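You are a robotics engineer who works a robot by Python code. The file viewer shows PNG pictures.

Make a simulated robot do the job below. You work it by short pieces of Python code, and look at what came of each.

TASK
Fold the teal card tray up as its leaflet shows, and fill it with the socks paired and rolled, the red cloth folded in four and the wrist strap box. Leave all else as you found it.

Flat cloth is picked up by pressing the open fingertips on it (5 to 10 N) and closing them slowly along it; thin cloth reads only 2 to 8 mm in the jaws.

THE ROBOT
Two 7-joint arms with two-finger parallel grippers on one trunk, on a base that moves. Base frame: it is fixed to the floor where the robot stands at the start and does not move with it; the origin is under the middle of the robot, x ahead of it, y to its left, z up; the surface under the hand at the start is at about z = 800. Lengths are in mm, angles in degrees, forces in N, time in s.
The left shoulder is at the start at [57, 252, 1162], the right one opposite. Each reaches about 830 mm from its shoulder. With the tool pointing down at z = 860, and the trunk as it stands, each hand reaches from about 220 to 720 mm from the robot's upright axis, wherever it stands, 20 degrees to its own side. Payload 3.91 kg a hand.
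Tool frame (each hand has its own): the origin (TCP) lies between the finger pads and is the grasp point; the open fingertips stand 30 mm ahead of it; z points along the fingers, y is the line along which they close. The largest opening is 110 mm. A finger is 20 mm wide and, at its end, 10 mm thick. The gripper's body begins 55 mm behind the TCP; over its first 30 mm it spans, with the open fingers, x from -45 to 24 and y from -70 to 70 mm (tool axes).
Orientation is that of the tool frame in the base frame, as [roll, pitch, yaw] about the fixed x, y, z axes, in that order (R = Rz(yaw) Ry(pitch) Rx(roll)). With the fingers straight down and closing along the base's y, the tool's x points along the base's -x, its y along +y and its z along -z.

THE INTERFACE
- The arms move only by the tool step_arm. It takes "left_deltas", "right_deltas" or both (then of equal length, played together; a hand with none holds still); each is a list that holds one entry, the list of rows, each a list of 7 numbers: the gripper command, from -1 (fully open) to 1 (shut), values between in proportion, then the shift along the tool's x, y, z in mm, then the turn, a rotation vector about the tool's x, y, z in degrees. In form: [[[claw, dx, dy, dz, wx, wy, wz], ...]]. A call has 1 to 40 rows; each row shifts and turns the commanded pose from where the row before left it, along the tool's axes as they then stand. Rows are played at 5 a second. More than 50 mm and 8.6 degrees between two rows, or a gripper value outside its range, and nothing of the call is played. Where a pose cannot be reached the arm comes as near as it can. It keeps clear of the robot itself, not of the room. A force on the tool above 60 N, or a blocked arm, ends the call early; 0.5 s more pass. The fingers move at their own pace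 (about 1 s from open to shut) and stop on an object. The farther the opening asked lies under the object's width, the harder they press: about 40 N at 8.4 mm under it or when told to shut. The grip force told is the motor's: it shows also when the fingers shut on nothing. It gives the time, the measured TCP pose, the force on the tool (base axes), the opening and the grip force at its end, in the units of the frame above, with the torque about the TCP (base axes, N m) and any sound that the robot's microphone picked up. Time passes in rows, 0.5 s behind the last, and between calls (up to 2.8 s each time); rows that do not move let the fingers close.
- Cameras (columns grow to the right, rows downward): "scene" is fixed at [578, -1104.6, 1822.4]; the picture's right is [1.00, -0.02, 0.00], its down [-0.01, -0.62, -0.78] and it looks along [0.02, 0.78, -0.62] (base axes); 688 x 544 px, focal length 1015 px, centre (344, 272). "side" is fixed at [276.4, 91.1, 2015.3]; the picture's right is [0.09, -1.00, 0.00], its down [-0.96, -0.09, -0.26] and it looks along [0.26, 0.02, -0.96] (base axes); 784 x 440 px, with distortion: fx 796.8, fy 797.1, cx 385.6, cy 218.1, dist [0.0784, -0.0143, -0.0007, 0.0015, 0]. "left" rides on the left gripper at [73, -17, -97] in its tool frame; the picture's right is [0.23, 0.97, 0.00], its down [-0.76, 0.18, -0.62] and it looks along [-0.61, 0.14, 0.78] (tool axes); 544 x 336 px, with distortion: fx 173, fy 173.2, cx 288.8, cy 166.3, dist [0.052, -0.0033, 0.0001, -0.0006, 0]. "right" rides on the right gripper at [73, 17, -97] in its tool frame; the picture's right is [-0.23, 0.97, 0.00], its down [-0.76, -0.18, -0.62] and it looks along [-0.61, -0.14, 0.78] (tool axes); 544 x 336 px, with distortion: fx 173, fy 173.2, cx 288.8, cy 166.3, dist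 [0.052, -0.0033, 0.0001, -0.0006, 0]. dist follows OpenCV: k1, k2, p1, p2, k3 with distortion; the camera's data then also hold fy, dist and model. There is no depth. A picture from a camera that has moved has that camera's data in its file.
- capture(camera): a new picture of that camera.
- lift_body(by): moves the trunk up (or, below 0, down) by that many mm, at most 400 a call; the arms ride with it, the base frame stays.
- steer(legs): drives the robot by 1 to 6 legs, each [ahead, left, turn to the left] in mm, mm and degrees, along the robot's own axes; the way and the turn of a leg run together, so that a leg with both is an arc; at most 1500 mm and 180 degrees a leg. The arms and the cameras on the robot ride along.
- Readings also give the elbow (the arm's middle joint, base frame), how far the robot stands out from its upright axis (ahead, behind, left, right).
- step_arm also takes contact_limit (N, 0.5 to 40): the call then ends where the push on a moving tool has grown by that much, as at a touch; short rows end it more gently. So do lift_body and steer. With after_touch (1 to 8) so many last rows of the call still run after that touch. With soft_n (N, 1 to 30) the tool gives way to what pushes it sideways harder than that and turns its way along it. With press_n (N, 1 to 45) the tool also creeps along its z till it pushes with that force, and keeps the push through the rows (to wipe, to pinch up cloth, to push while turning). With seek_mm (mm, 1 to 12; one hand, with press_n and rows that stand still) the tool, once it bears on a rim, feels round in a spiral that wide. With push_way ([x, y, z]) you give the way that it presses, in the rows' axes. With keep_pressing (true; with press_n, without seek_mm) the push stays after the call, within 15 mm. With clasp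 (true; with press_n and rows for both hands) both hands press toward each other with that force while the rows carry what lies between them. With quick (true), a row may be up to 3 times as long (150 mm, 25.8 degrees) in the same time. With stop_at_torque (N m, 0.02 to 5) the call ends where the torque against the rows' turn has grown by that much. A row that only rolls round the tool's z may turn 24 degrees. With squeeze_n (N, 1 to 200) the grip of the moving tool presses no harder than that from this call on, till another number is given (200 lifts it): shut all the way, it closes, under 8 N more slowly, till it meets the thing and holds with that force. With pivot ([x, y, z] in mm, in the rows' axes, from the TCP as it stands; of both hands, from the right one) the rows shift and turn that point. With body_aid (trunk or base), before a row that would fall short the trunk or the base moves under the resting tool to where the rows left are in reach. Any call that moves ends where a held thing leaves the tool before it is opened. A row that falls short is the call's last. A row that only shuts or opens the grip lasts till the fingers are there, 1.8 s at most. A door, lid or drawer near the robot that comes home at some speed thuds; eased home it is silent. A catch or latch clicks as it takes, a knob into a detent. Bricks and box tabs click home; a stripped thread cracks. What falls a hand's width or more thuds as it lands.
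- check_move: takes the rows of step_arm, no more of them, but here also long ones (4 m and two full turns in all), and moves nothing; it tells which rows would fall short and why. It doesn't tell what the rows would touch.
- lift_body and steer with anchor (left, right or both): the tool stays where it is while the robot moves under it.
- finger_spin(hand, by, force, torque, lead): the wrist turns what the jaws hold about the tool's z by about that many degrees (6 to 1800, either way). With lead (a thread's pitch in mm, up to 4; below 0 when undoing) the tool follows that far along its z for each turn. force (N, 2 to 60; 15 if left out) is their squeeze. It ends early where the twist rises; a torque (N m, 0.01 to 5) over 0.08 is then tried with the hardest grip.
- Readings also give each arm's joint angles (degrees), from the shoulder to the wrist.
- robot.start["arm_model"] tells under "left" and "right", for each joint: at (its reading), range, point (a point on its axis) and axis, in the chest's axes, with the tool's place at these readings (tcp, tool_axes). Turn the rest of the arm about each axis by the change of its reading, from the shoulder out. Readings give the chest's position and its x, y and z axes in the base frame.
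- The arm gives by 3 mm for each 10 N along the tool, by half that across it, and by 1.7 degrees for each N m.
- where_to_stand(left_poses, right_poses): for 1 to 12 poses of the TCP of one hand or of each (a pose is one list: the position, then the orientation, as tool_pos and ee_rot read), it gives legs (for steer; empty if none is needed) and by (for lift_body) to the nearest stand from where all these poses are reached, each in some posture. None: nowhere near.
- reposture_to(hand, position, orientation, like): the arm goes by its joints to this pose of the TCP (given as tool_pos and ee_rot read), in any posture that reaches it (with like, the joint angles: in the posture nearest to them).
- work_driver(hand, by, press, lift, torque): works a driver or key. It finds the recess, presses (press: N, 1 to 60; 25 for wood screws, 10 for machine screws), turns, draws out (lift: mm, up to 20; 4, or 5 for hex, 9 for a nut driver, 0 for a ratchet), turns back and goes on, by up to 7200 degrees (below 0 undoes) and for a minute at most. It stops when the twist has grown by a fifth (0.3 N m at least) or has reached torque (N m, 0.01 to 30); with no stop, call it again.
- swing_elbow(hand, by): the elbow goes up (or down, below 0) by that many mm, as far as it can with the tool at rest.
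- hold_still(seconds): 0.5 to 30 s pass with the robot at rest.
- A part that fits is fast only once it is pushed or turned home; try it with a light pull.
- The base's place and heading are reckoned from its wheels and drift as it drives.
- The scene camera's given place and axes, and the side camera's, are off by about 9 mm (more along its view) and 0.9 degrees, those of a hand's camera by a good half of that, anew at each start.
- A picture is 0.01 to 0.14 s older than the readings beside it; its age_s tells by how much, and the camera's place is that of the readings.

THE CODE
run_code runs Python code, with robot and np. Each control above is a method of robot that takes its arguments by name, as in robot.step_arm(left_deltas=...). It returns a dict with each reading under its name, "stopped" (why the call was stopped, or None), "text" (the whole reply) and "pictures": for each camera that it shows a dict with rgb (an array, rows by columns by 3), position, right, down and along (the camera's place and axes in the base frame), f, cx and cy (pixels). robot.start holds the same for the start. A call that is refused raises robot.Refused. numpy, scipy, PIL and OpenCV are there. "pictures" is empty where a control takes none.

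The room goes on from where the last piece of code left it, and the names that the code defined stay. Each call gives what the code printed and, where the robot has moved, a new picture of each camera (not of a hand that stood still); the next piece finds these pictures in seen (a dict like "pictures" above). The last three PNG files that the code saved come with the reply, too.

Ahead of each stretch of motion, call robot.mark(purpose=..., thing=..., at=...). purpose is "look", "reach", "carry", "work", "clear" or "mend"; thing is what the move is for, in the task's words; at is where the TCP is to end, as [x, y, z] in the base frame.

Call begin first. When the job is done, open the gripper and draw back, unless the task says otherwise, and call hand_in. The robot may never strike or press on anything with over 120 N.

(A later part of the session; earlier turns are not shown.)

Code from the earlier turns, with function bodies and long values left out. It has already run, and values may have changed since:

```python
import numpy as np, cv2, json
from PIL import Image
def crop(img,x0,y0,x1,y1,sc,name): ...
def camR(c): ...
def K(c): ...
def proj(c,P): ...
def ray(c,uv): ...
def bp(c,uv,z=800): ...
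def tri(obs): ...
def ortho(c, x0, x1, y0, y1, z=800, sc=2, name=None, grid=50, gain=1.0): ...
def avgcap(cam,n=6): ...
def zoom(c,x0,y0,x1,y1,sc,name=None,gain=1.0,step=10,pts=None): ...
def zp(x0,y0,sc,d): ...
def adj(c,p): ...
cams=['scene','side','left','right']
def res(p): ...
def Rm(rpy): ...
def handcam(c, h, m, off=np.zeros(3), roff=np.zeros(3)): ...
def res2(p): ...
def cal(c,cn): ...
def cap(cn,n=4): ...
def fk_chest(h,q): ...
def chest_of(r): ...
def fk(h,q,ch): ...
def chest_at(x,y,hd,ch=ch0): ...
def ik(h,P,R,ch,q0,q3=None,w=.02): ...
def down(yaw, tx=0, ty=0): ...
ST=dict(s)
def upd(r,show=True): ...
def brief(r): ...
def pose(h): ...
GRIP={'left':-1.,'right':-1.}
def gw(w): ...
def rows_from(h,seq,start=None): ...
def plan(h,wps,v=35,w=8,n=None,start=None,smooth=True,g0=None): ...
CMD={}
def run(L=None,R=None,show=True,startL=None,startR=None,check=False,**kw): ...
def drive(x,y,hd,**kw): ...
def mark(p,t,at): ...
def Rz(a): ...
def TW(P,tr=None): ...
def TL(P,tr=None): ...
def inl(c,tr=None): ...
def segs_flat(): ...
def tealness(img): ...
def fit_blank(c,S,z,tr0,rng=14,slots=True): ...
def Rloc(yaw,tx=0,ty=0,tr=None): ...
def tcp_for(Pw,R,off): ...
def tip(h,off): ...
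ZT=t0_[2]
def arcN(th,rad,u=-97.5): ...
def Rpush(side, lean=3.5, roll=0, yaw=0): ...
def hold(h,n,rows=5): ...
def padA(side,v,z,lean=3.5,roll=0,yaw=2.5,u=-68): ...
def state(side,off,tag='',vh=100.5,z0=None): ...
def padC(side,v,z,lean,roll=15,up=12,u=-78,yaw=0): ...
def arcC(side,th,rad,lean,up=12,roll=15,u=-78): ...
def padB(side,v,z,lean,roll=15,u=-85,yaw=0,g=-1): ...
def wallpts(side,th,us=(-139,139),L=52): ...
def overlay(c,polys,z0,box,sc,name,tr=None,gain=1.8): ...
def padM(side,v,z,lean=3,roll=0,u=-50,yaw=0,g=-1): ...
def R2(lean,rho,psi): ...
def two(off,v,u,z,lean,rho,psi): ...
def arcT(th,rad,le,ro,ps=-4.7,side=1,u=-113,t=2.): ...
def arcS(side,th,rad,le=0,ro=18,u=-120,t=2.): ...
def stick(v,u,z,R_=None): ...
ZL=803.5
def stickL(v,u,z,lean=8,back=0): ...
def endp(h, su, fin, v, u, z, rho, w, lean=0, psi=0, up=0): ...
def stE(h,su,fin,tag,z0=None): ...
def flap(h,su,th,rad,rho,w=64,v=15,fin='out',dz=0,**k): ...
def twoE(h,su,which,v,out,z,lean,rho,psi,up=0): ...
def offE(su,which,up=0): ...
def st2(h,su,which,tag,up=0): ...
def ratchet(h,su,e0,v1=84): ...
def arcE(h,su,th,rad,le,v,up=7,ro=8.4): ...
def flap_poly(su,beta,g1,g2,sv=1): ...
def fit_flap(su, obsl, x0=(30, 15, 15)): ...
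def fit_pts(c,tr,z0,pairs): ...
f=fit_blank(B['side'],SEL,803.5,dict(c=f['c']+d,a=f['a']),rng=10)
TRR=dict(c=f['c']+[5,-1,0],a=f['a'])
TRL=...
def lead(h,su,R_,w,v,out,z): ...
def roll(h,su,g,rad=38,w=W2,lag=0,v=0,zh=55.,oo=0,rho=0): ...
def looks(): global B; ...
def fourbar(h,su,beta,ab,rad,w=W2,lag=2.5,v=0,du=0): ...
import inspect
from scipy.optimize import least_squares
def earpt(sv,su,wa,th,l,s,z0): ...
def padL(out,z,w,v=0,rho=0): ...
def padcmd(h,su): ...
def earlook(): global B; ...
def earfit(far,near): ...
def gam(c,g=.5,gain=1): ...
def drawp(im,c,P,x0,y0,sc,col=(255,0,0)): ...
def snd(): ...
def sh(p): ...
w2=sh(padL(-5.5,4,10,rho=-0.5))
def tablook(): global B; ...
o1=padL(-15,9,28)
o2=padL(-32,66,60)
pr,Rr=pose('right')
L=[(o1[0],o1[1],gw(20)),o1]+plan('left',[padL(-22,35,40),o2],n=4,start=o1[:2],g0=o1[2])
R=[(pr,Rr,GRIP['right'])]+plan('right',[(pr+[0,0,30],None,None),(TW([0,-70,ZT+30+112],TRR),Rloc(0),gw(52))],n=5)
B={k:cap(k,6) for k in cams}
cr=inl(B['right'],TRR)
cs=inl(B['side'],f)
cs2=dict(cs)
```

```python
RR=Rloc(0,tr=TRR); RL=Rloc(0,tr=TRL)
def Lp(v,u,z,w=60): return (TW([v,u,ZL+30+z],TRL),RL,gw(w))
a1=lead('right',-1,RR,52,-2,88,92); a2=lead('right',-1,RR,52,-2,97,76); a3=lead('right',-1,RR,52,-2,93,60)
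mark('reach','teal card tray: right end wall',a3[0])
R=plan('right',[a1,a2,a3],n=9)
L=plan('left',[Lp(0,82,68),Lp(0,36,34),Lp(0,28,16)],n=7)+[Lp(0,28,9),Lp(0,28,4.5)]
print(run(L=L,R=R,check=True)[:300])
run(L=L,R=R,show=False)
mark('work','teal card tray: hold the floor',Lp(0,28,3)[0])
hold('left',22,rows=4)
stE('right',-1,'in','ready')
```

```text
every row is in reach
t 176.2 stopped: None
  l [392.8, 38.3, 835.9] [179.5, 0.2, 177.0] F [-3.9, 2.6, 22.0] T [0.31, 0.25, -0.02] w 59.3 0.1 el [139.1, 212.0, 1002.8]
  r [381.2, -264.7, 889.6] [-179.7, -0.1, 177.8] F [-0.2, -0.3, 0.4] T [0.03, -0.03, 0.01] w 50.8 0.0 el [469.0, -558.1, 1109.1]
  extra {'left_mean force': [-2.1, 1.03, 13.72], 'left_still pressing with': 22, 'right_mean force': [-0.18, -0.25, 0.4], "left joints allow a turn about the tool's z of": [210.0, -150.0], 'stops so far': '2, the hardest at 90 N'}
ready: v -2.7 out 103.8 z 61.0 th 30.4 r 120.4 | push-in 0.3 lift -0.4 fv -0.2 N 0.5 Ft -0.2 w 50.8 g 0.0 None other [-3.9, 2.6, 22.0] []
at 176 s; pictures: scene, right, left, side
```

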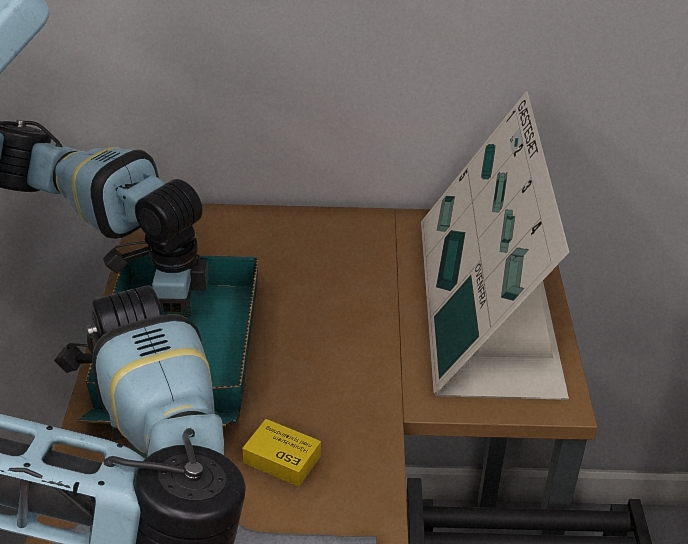

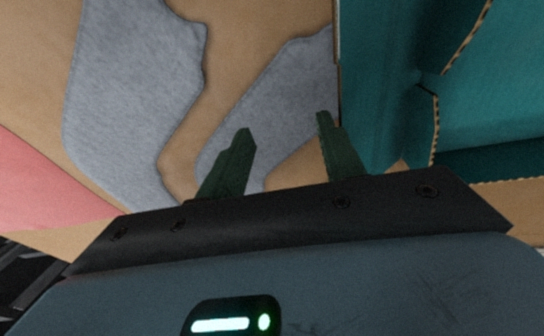

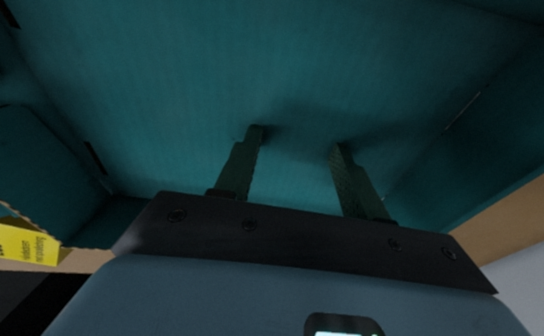

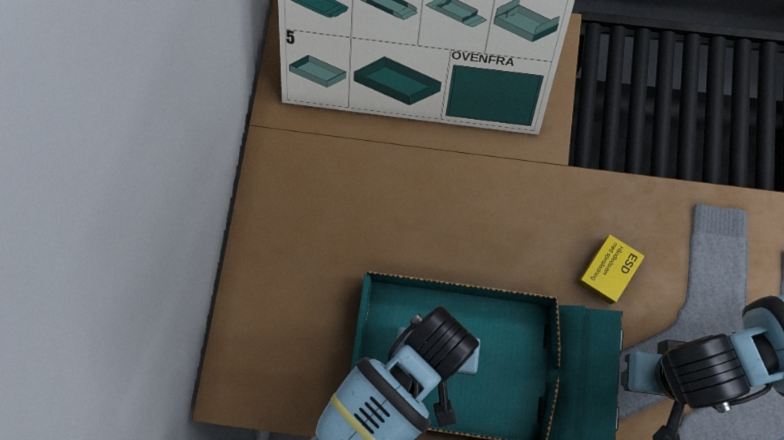

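```python
wp=[lead('right',-1,RR,52,-2,o,z) for o,z in((84,60),(68.5,74),(49.5,86),(30,93),(19,95))]
mark('work','teal card tray: right end wall',wp[-1][0])
run(R=plan('right',wp,n=8,start=CMD['right']),startR=CMD['right'],show=False)
stE('right',-1,'in','up')
def lookR():
    global B
    B={k:cap(k,5) for k in cams}
    a=zoom(gam(B['right'],.7,1.3),200,0,480,220,3,None,1); b=zoom(gam(B['left'],.6,1.6),0,0,160,220,3,None,1)
    Image.fromarray(np.hstack([a,b])).save('a.png')
    a=zoom(B['scene'],170,330,280,440,5.5,None,2); b=zoom(B['side'],510,270,640,440,3.56,None,2)
    Image.fromarray(np.hstack([a[:600],b[:600]])).save('b.png')
lookR()
```

```text
up: v -2.3 out 28.2 z 96.3 th 73.7 r 100.3 | push-in 1.0 lift -0.6 fv -1.0 N 0.9 Ft 0.8 w 52.9 g 0.1 None other [-4.1, 2.6, 22.8] []
at 179 s; pictures: scene, right, side, a.png, b.png
```

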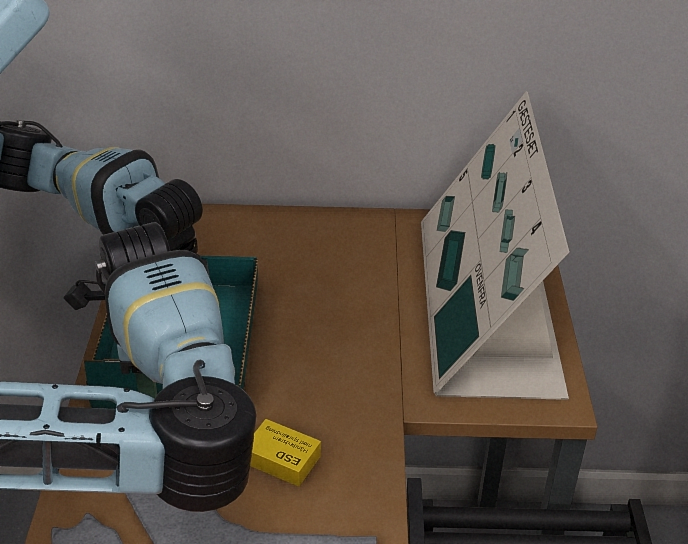

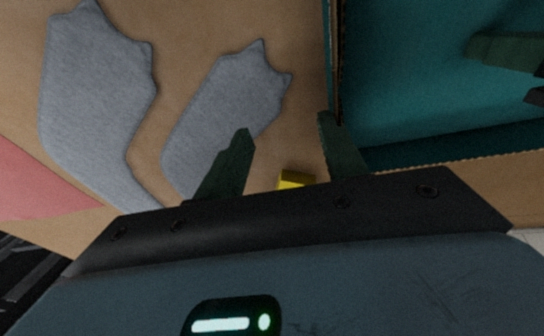

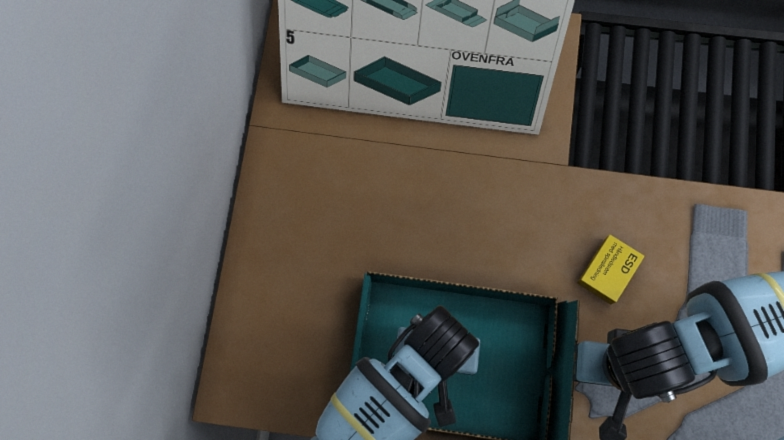

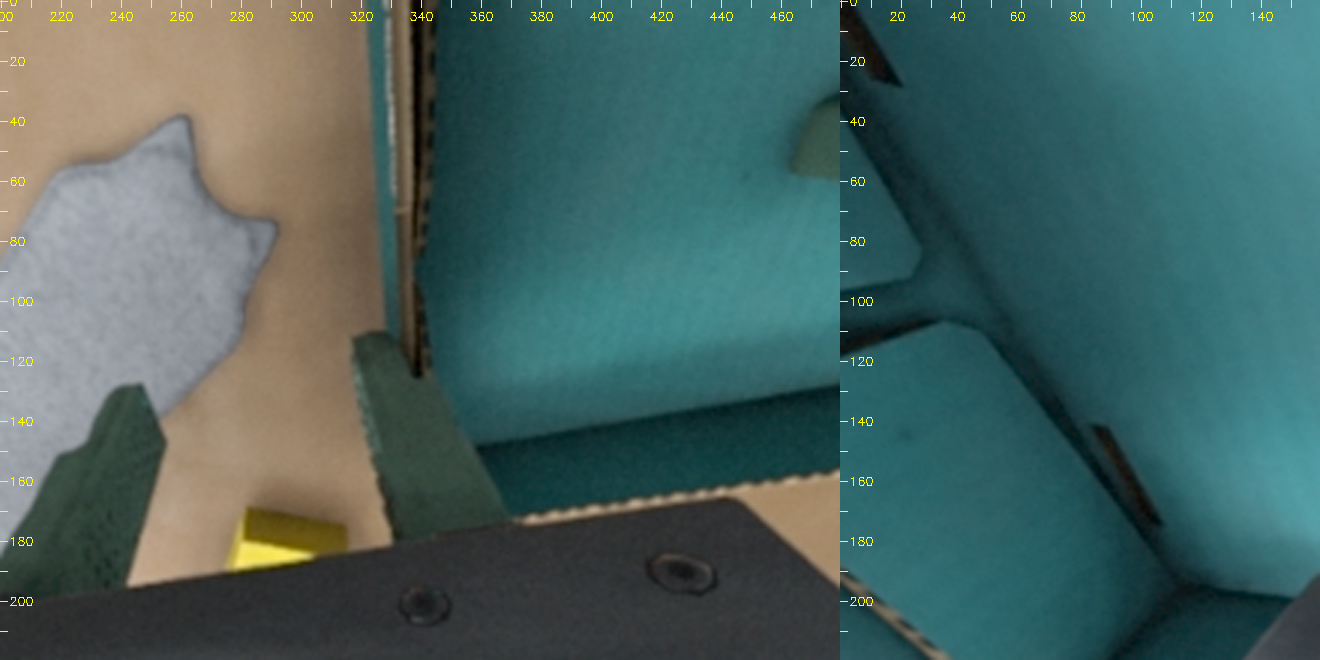

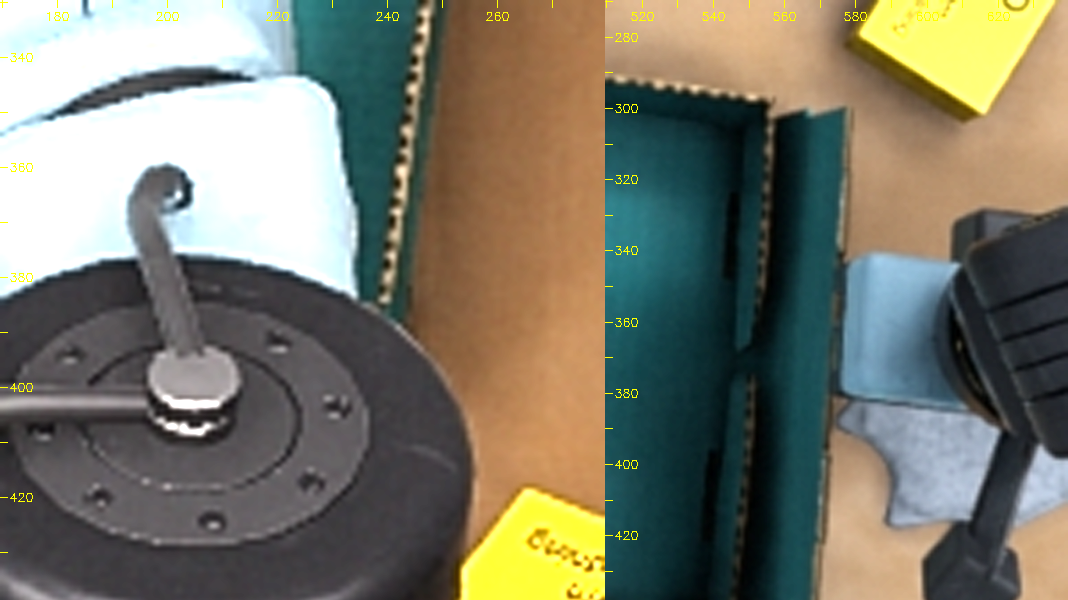

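```python
cs=inl(B['side'],f)
def estR(uv_strip,uv_free):
    cs=inl(B['side'],f)
    def pts(x):
        b=np.radians(x[0]); a=np.radians(x[1]); h1=np.array([52.5*np.cos(b),2.5+52.5*np.sin(b)]); m=(a+b-np.pi/2)/2
        h2=h1+7*np.array([-np.sin(m),np.cos(m)]); e=h2+49.5*np.array([-np.sin(a),np.cos(a)])
        return h1,h2,e
    def res(x):
        h1,h2,e=pts(x)
        q=proj(cs,[[101,-142.5-h2[0]-2,800.5+h2[1]],[95,-142.5-e[0]-2,800.5+e[1]]])
        return [q[0,0]-uv_strip[0],q[1,0]-uv_free[0]]
    r=least_squares(res,[70,0]); print('beta,g',r.x.round(1),[p.round(1) for p in pts(r.x)]); return r.x
estR((567,301),(578,300))
print(padcmd('right',-1))
```

```text
beta,g [81.5 -5.8] [array([ 7.7, 54.4]), array([ 8.6, 61.4]), array([ 13.6, 110.6])]
[-2. 29. 95. 52.]
at 179 s; pictures: none, as the robot has not moved
```

```python
wp=[fourbar('right',-1,b,g,r,v=-2,lag=l) for b,g,r,l in((88,3,40,0),(93,14,39.5,1.5),(94,30,38,2.5),(94,45,37,2.5),(93,60,36,2.5))]
mark('work','teal card tray: right inner wall',wp[-1][0])
run(R=plan('right',wp,n=10,start=CMD['right']),startR=CMD['right'],show=False)
stE('right',-1,'in','g60')
lookR()
```

```text
g60: v -1.2 out -29.8 z 78.4 th 110.8 r 83.8 | push-in 4.5 lift -2.0 fv 0.2 N 0.3 Ft 4.9 w 52.4 g 0.0 None other [-4.1, 3.3, 22.4] []
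at 181 s; pictures: scene, right, side, a.png, b.png
```

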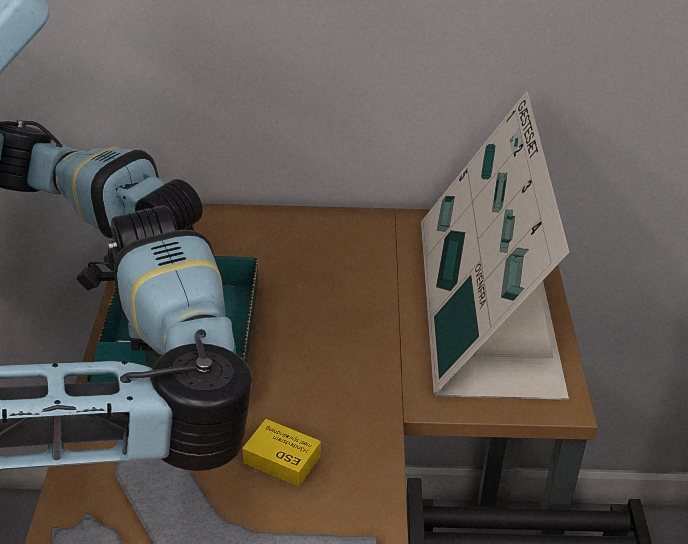

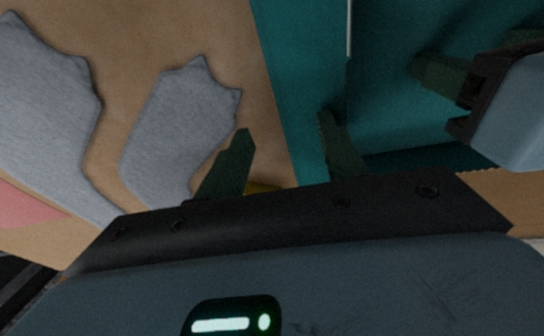

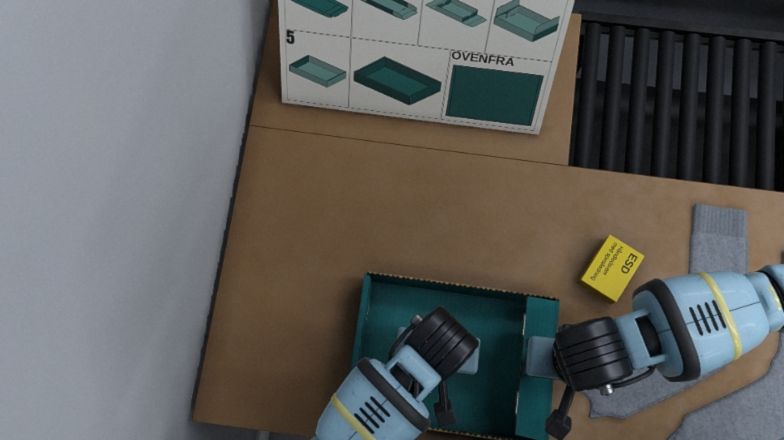

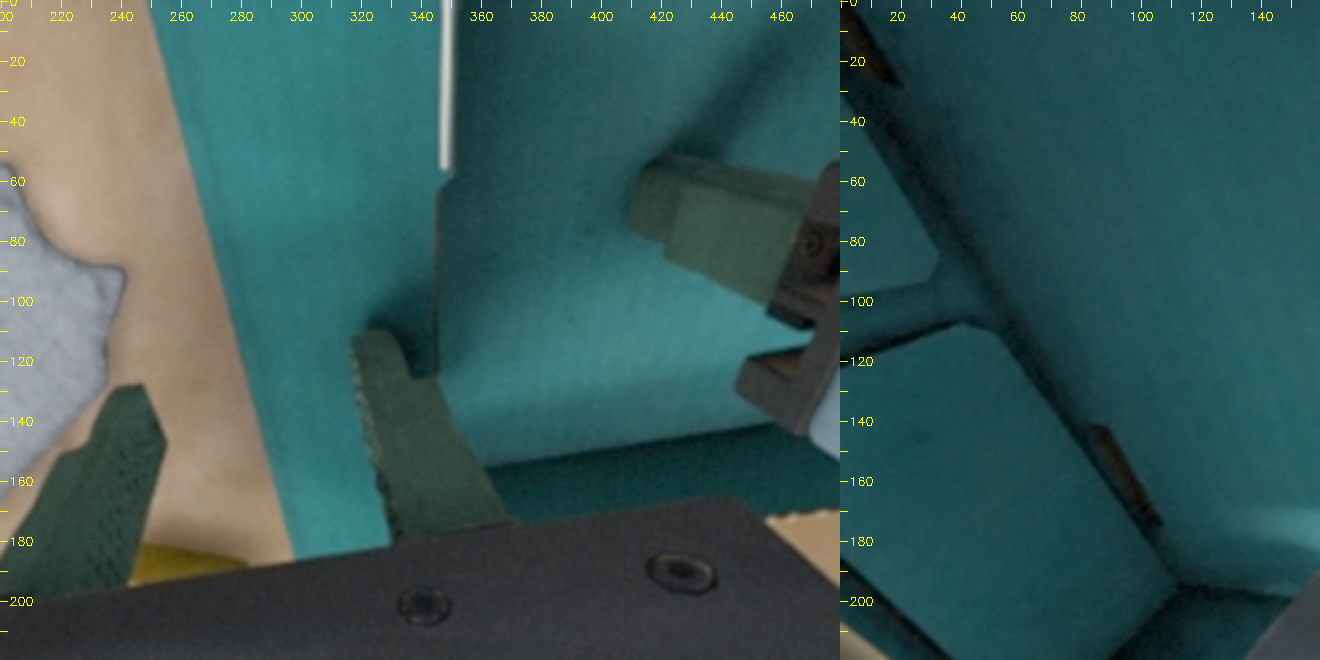

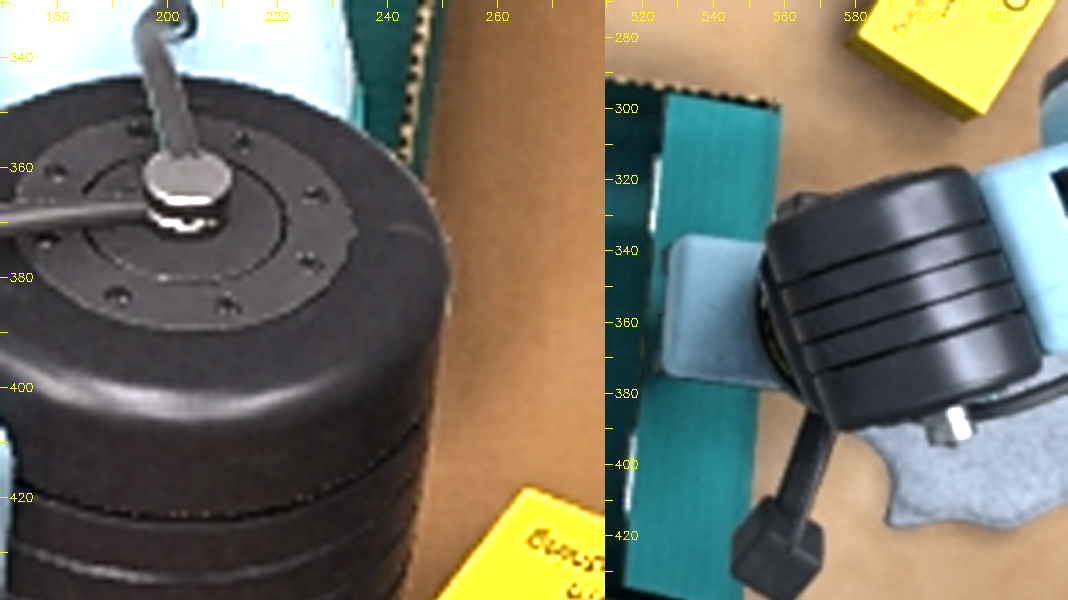

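```python
def padR(out,z,w,v=-2,rho=0): return endp('right',-1,'in',v,-142.5-out,ZT+z,rho,w)
def padof(p,h,su,w):
    tr=TRR if h=='right' else TRL; z0=ZT if h=='right' else ZL
    t=TL(p[0]+p[1]@np.array([0,-su*w/2,30]),tr); return round(su*t[1]-142.5,1),round(t[2]-z0,1)
print([padof(fourbar('right',-1,b,g,r),'right',-1,52) for b,g,r in((93,60,36),(90,80,35),(90,100,34),(90,120,34),(90,140,37))])
wp=[padR(-33,66,50),padR(-33.5,54,43),padR(-32,42,36.5),padR(-28.5,29,31.5),padR(-25.5,11.5,28.5)]
mark('work','teal card tray: right inner wall',wp[-1][0])
run(R=plan('right',wp,n=12,start=CMD['right']),startR=CMD['right'],show=False,contact_limit=15)
stE('right',-1,'in','g158'); snd()
lookR()
```

```text
[(np.float64(-30.6), np.float64(77.4)), (np.float64(-33.3), np.float64(65.4)), (np.float64(-34.5), np.float64(52.5)), (np.float64(-32.5), np.float64(40.0)), (np.float64(-28.4), np.float64(26.6))]
g158: v -1.2 out -30.2 z 40.3 th 126.9 r 50.4 | push-in 1.1 lift -0.2 fv 0.1 N -0.5 Ft 1.0 w 32.0 g 3.7 stopped in row 10 (right hand): the force on the tool changed by as much as was asked; the commanded pose now lies on the row's line, as far along as the tool got other [-4.0, 2.4, 22.0] []
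['time_s: 183.9', 'stops so far: 2, the hardest at 90 N', "stopped in row 10 (right hand): the force on the tool changed by as much as was asked; the commanded pose now lies on the row's line, as far along as the tool got"]
at 184 s; pictures: scene, right, side, a.png, b.png
```

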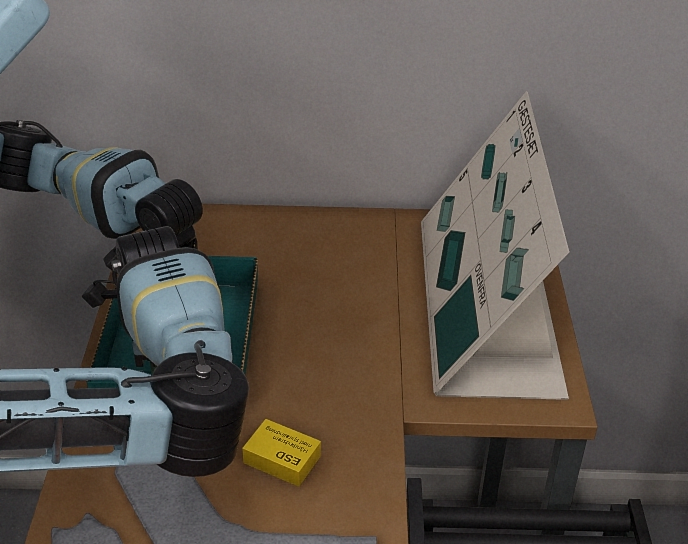

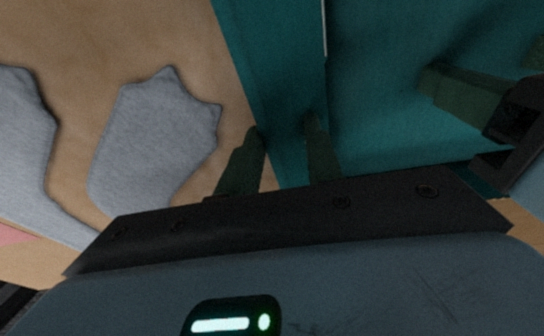

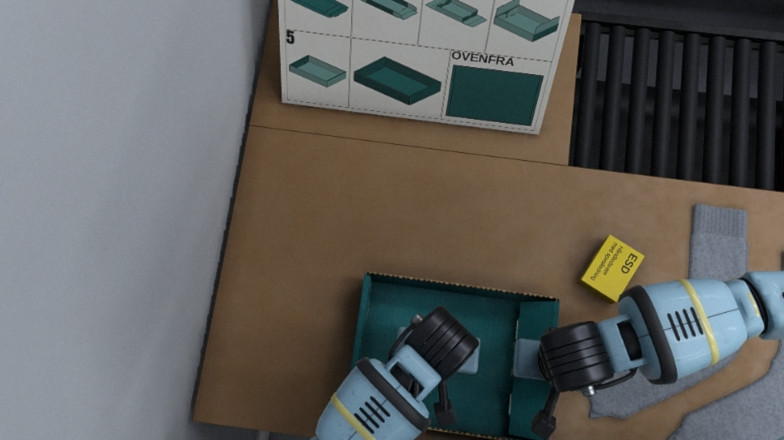

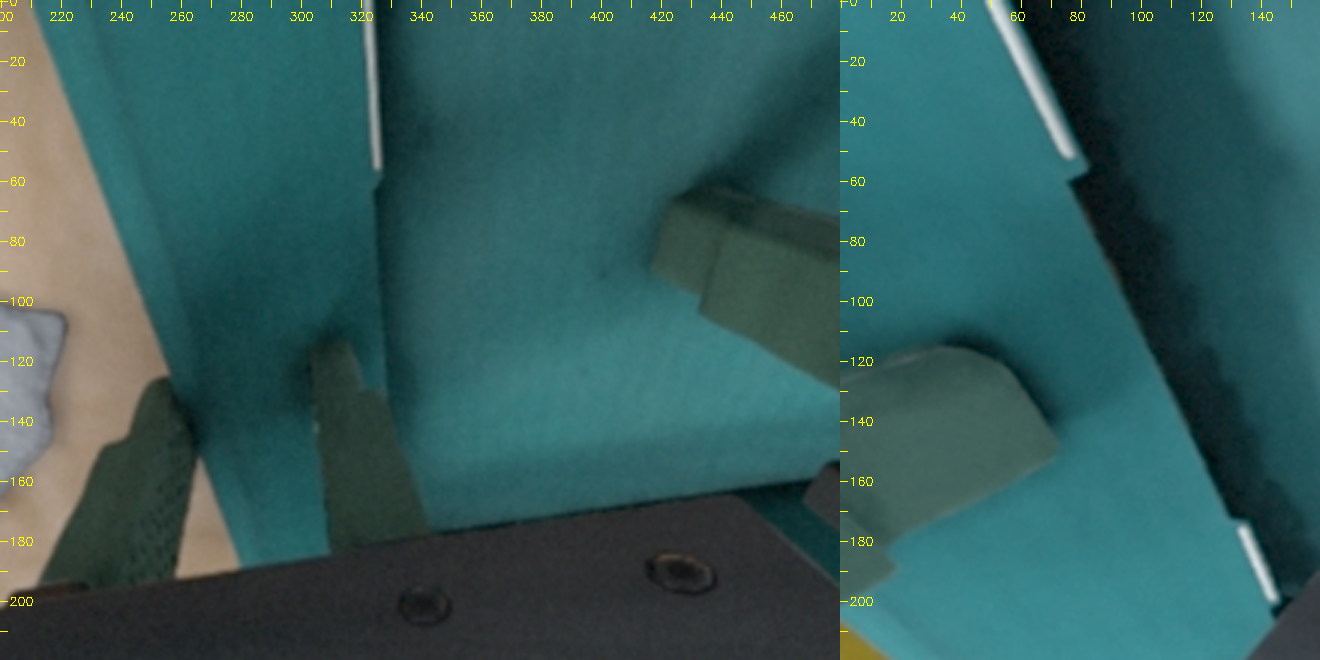

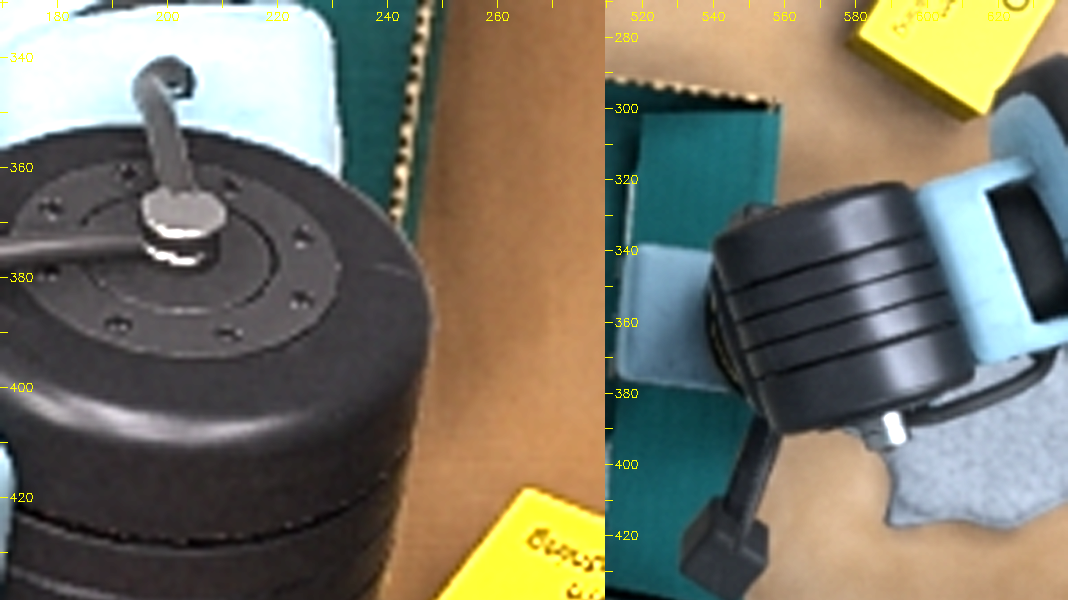

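```python
wp=[padR(-30,36,36),padR(-28,25,34),padR(-25,11.5,31)]
mark('work','teal card tray: right inner wall',wp[-1][0])
run(R=plan('right',wp,n=7,g0=gw(35)),show=False,contact_limit=17)
stE('right',-1,'in','g158'); snd()
lookR()
```

```text
g158: v -3.1 out -26.4 z 13.4 th 153.1 r 29.7 | push-in -1.9 lift -3.4 fv -0.2 N 3.2 Ft 2.2 w 30.6 g 0.9 None other [-3.5, 2.0, 22.0] []
['time_s: 185.8', 'stops so far: 2, the hardest at 90 N']
at 186 s; pictures: scene, right, side, a.png, b.png
```

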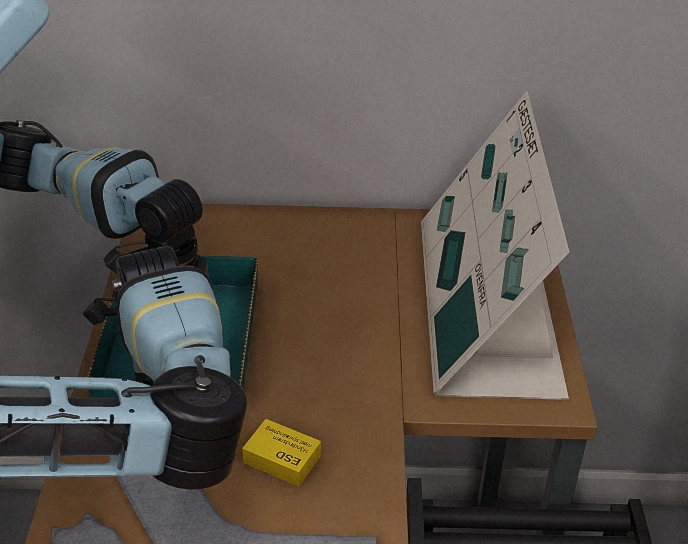

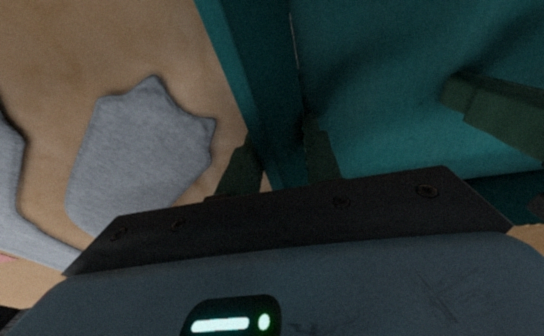

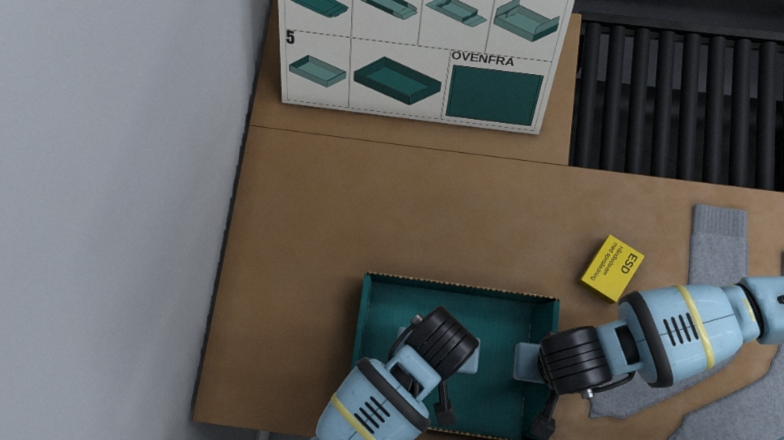

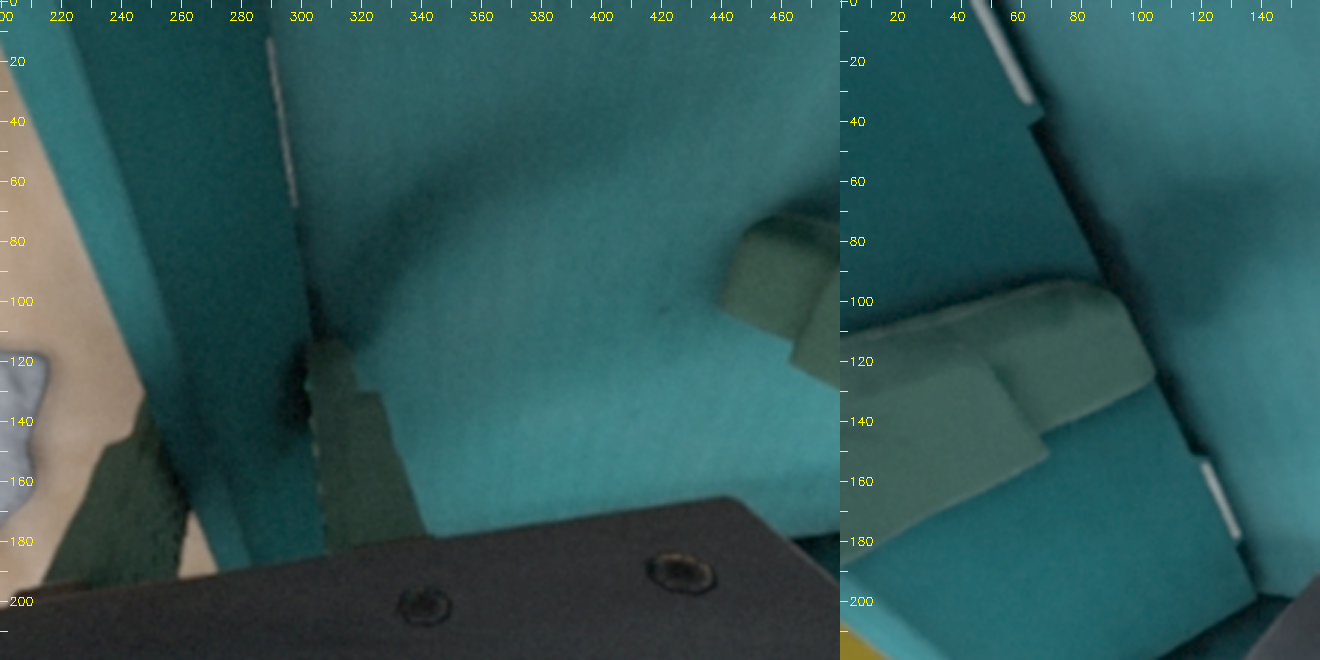

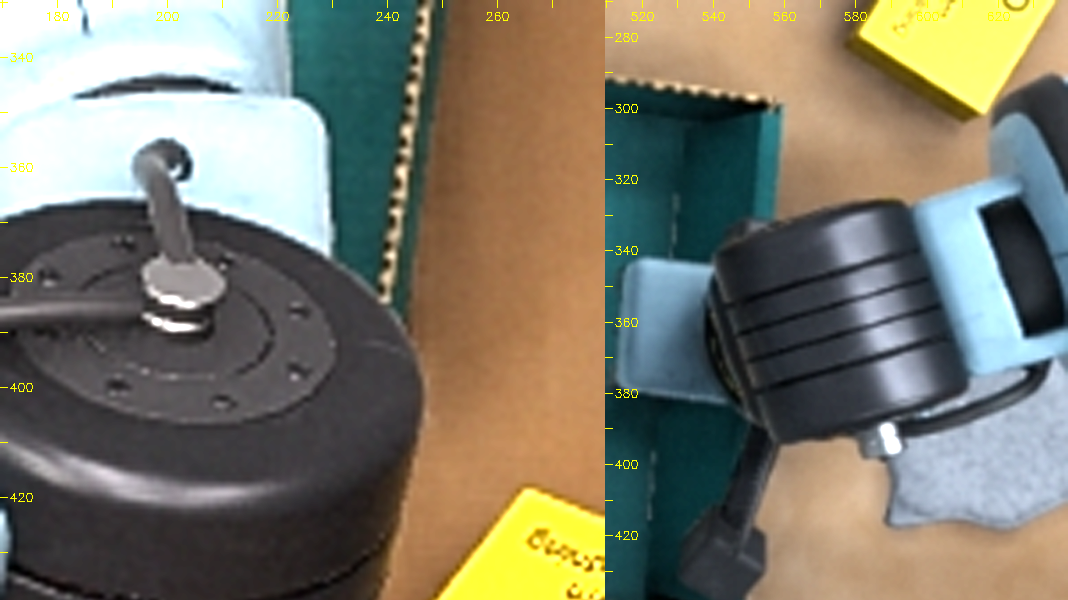

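```python
w2=sh(padR(-7.5,16,10.5,rho=3))
mark('work','teal card tray: right inner wall',w2[0])
R=[padR(-20,13,23,rho=.5),padR(-14.5,14.5,17,rho=1.5),sh(padR(-9,15.5,10.5,rho=2.5)),w2,w2,w2]
run(R=R,startR=CMD['right'],show=False,squeeze_n=200)
stE('right',-1,'in','pinch'); snd()
lookR()
```

```text
pinch: v -2.6 out -7.7 z 15.3 th 116.6 r 17.1 | push-in -4.0 lift 1.3 fv -0.2 N 0.6 Ft -4.2 w 9.9 g 36.5 None other [-3.0, 1.1, 22.1] []
['time_s: 187.5', 'stops so far: 2, the hardest at 90 N']
at 188 s; pictures: scene, right, side, a.png, b.png
```

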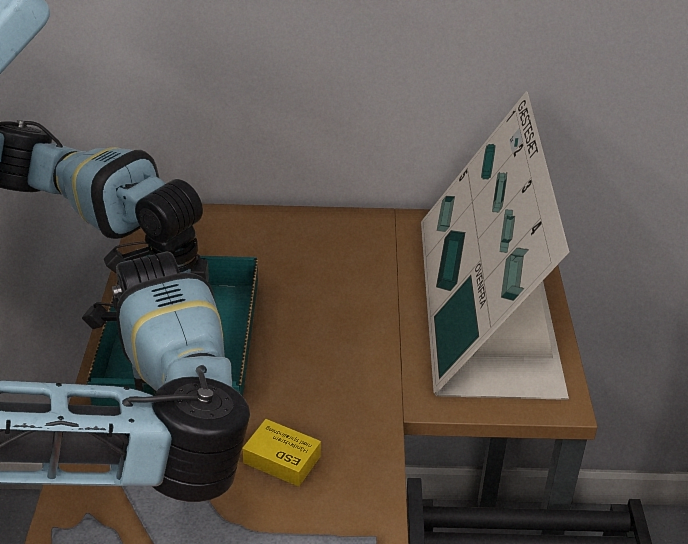

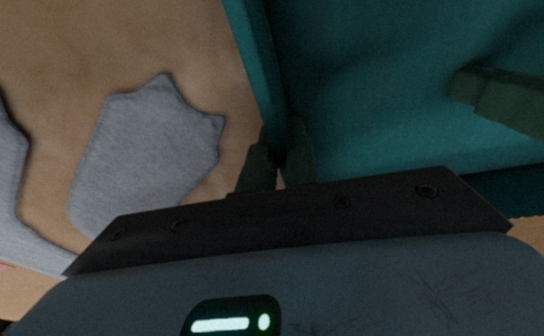

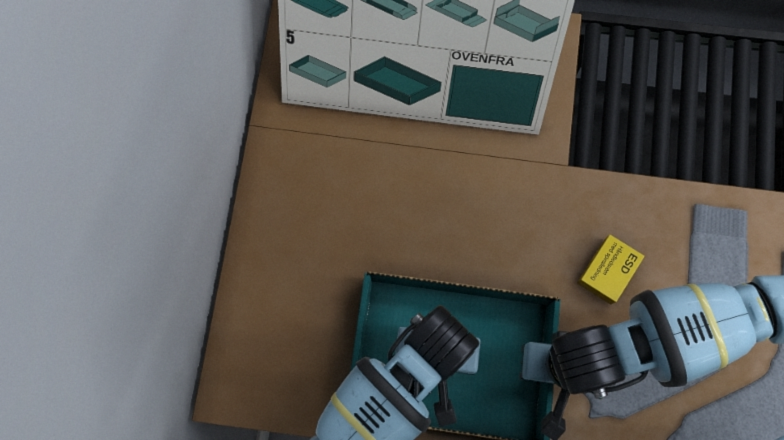

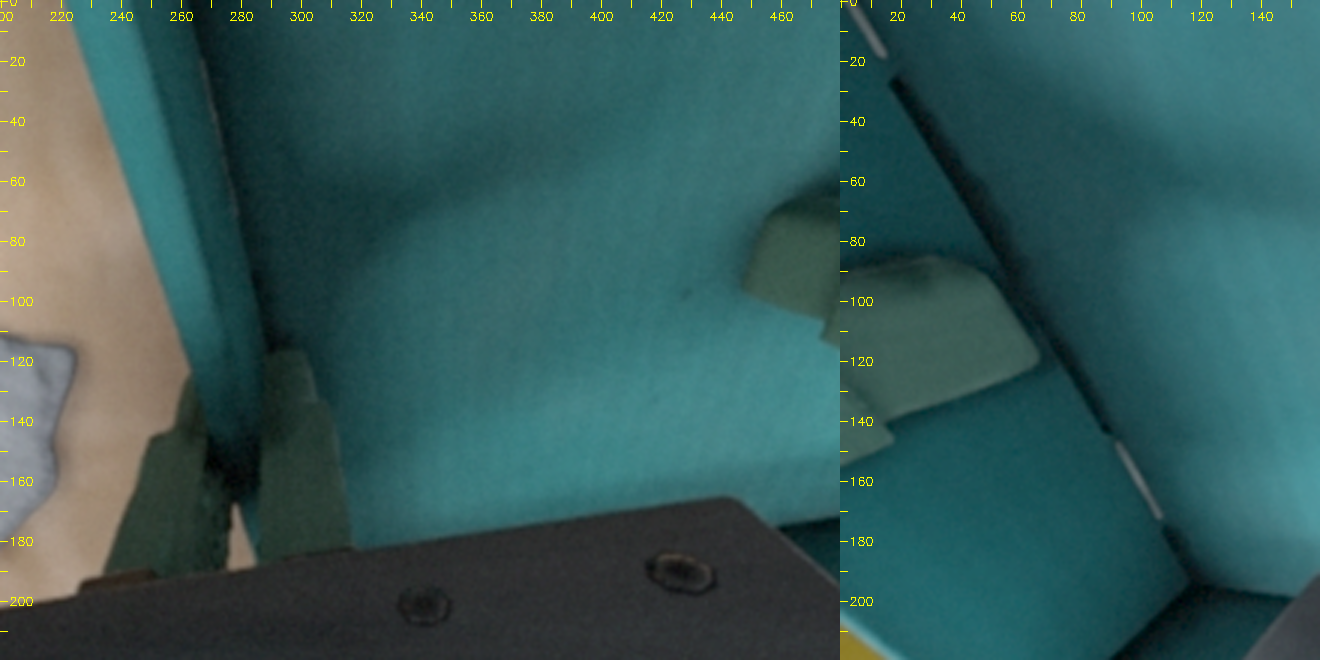

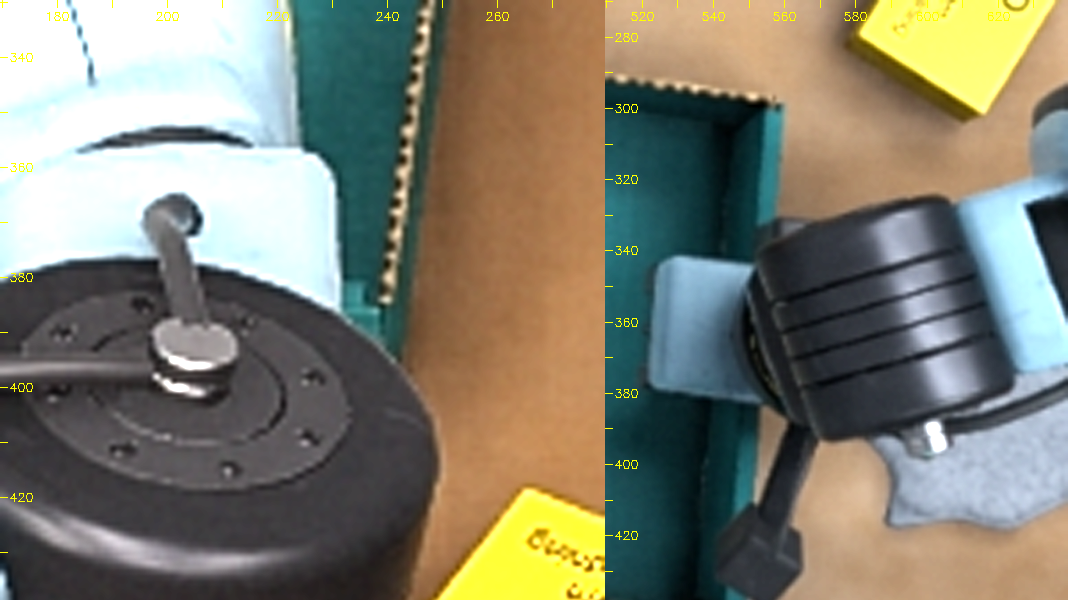

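```python
w1=sh(padR(-8.3,12,10,rho=-1.5)); w2=sh(padR(-7,7,10,rho=-1.5)); w3=sh(padR(-7,3.5,10,rho=-.5))
mark('work','teal card tray: right inner wall',w3[0])
R=plan('right',[w1],n=3,start=CMD['right'])+plan('right',[w2],n=2,start=w1[:2])
run(R=R,startR=CMD['right'],show=False)
stE('right',-1,'in','press'); snd()
run(R=plan('right',[w3],n=2,start=CMD['right'])+[w3,w3],startR=CMD['right'],show=False,squeeze_n=8)
stE('right',-1,'in','ease'); snd()
lookR()
```

```text
press: v -2.8 out -6.4 z 15.1 th 113.0 r 16.4 | push-in 6.5 lift -20.4 fv -1.0 N 16.2 Ft 14.0 w 8.5 g 32.4 None other [-0.9, 3.4, 21.0] []
['time_s: 188.8', 'stops so far: 2, the hardest at 90 N']
ease: v -2.2 out -6.8 z 7.1 th 133.9 r 9.8 | push-in 2.8 lift -9.4 fv -0.1 N 4.8 Ft 8.5 w 9.7 g 8.3 None other [-1.9, 2.1, 21.4] ['heard: click, click']
['time_s: 189.7', 'heard: click, click', 'stops so far: 2, the hardest at 90 N']
at 190 s; pictures: scene, right, side, a.png, b.png
```

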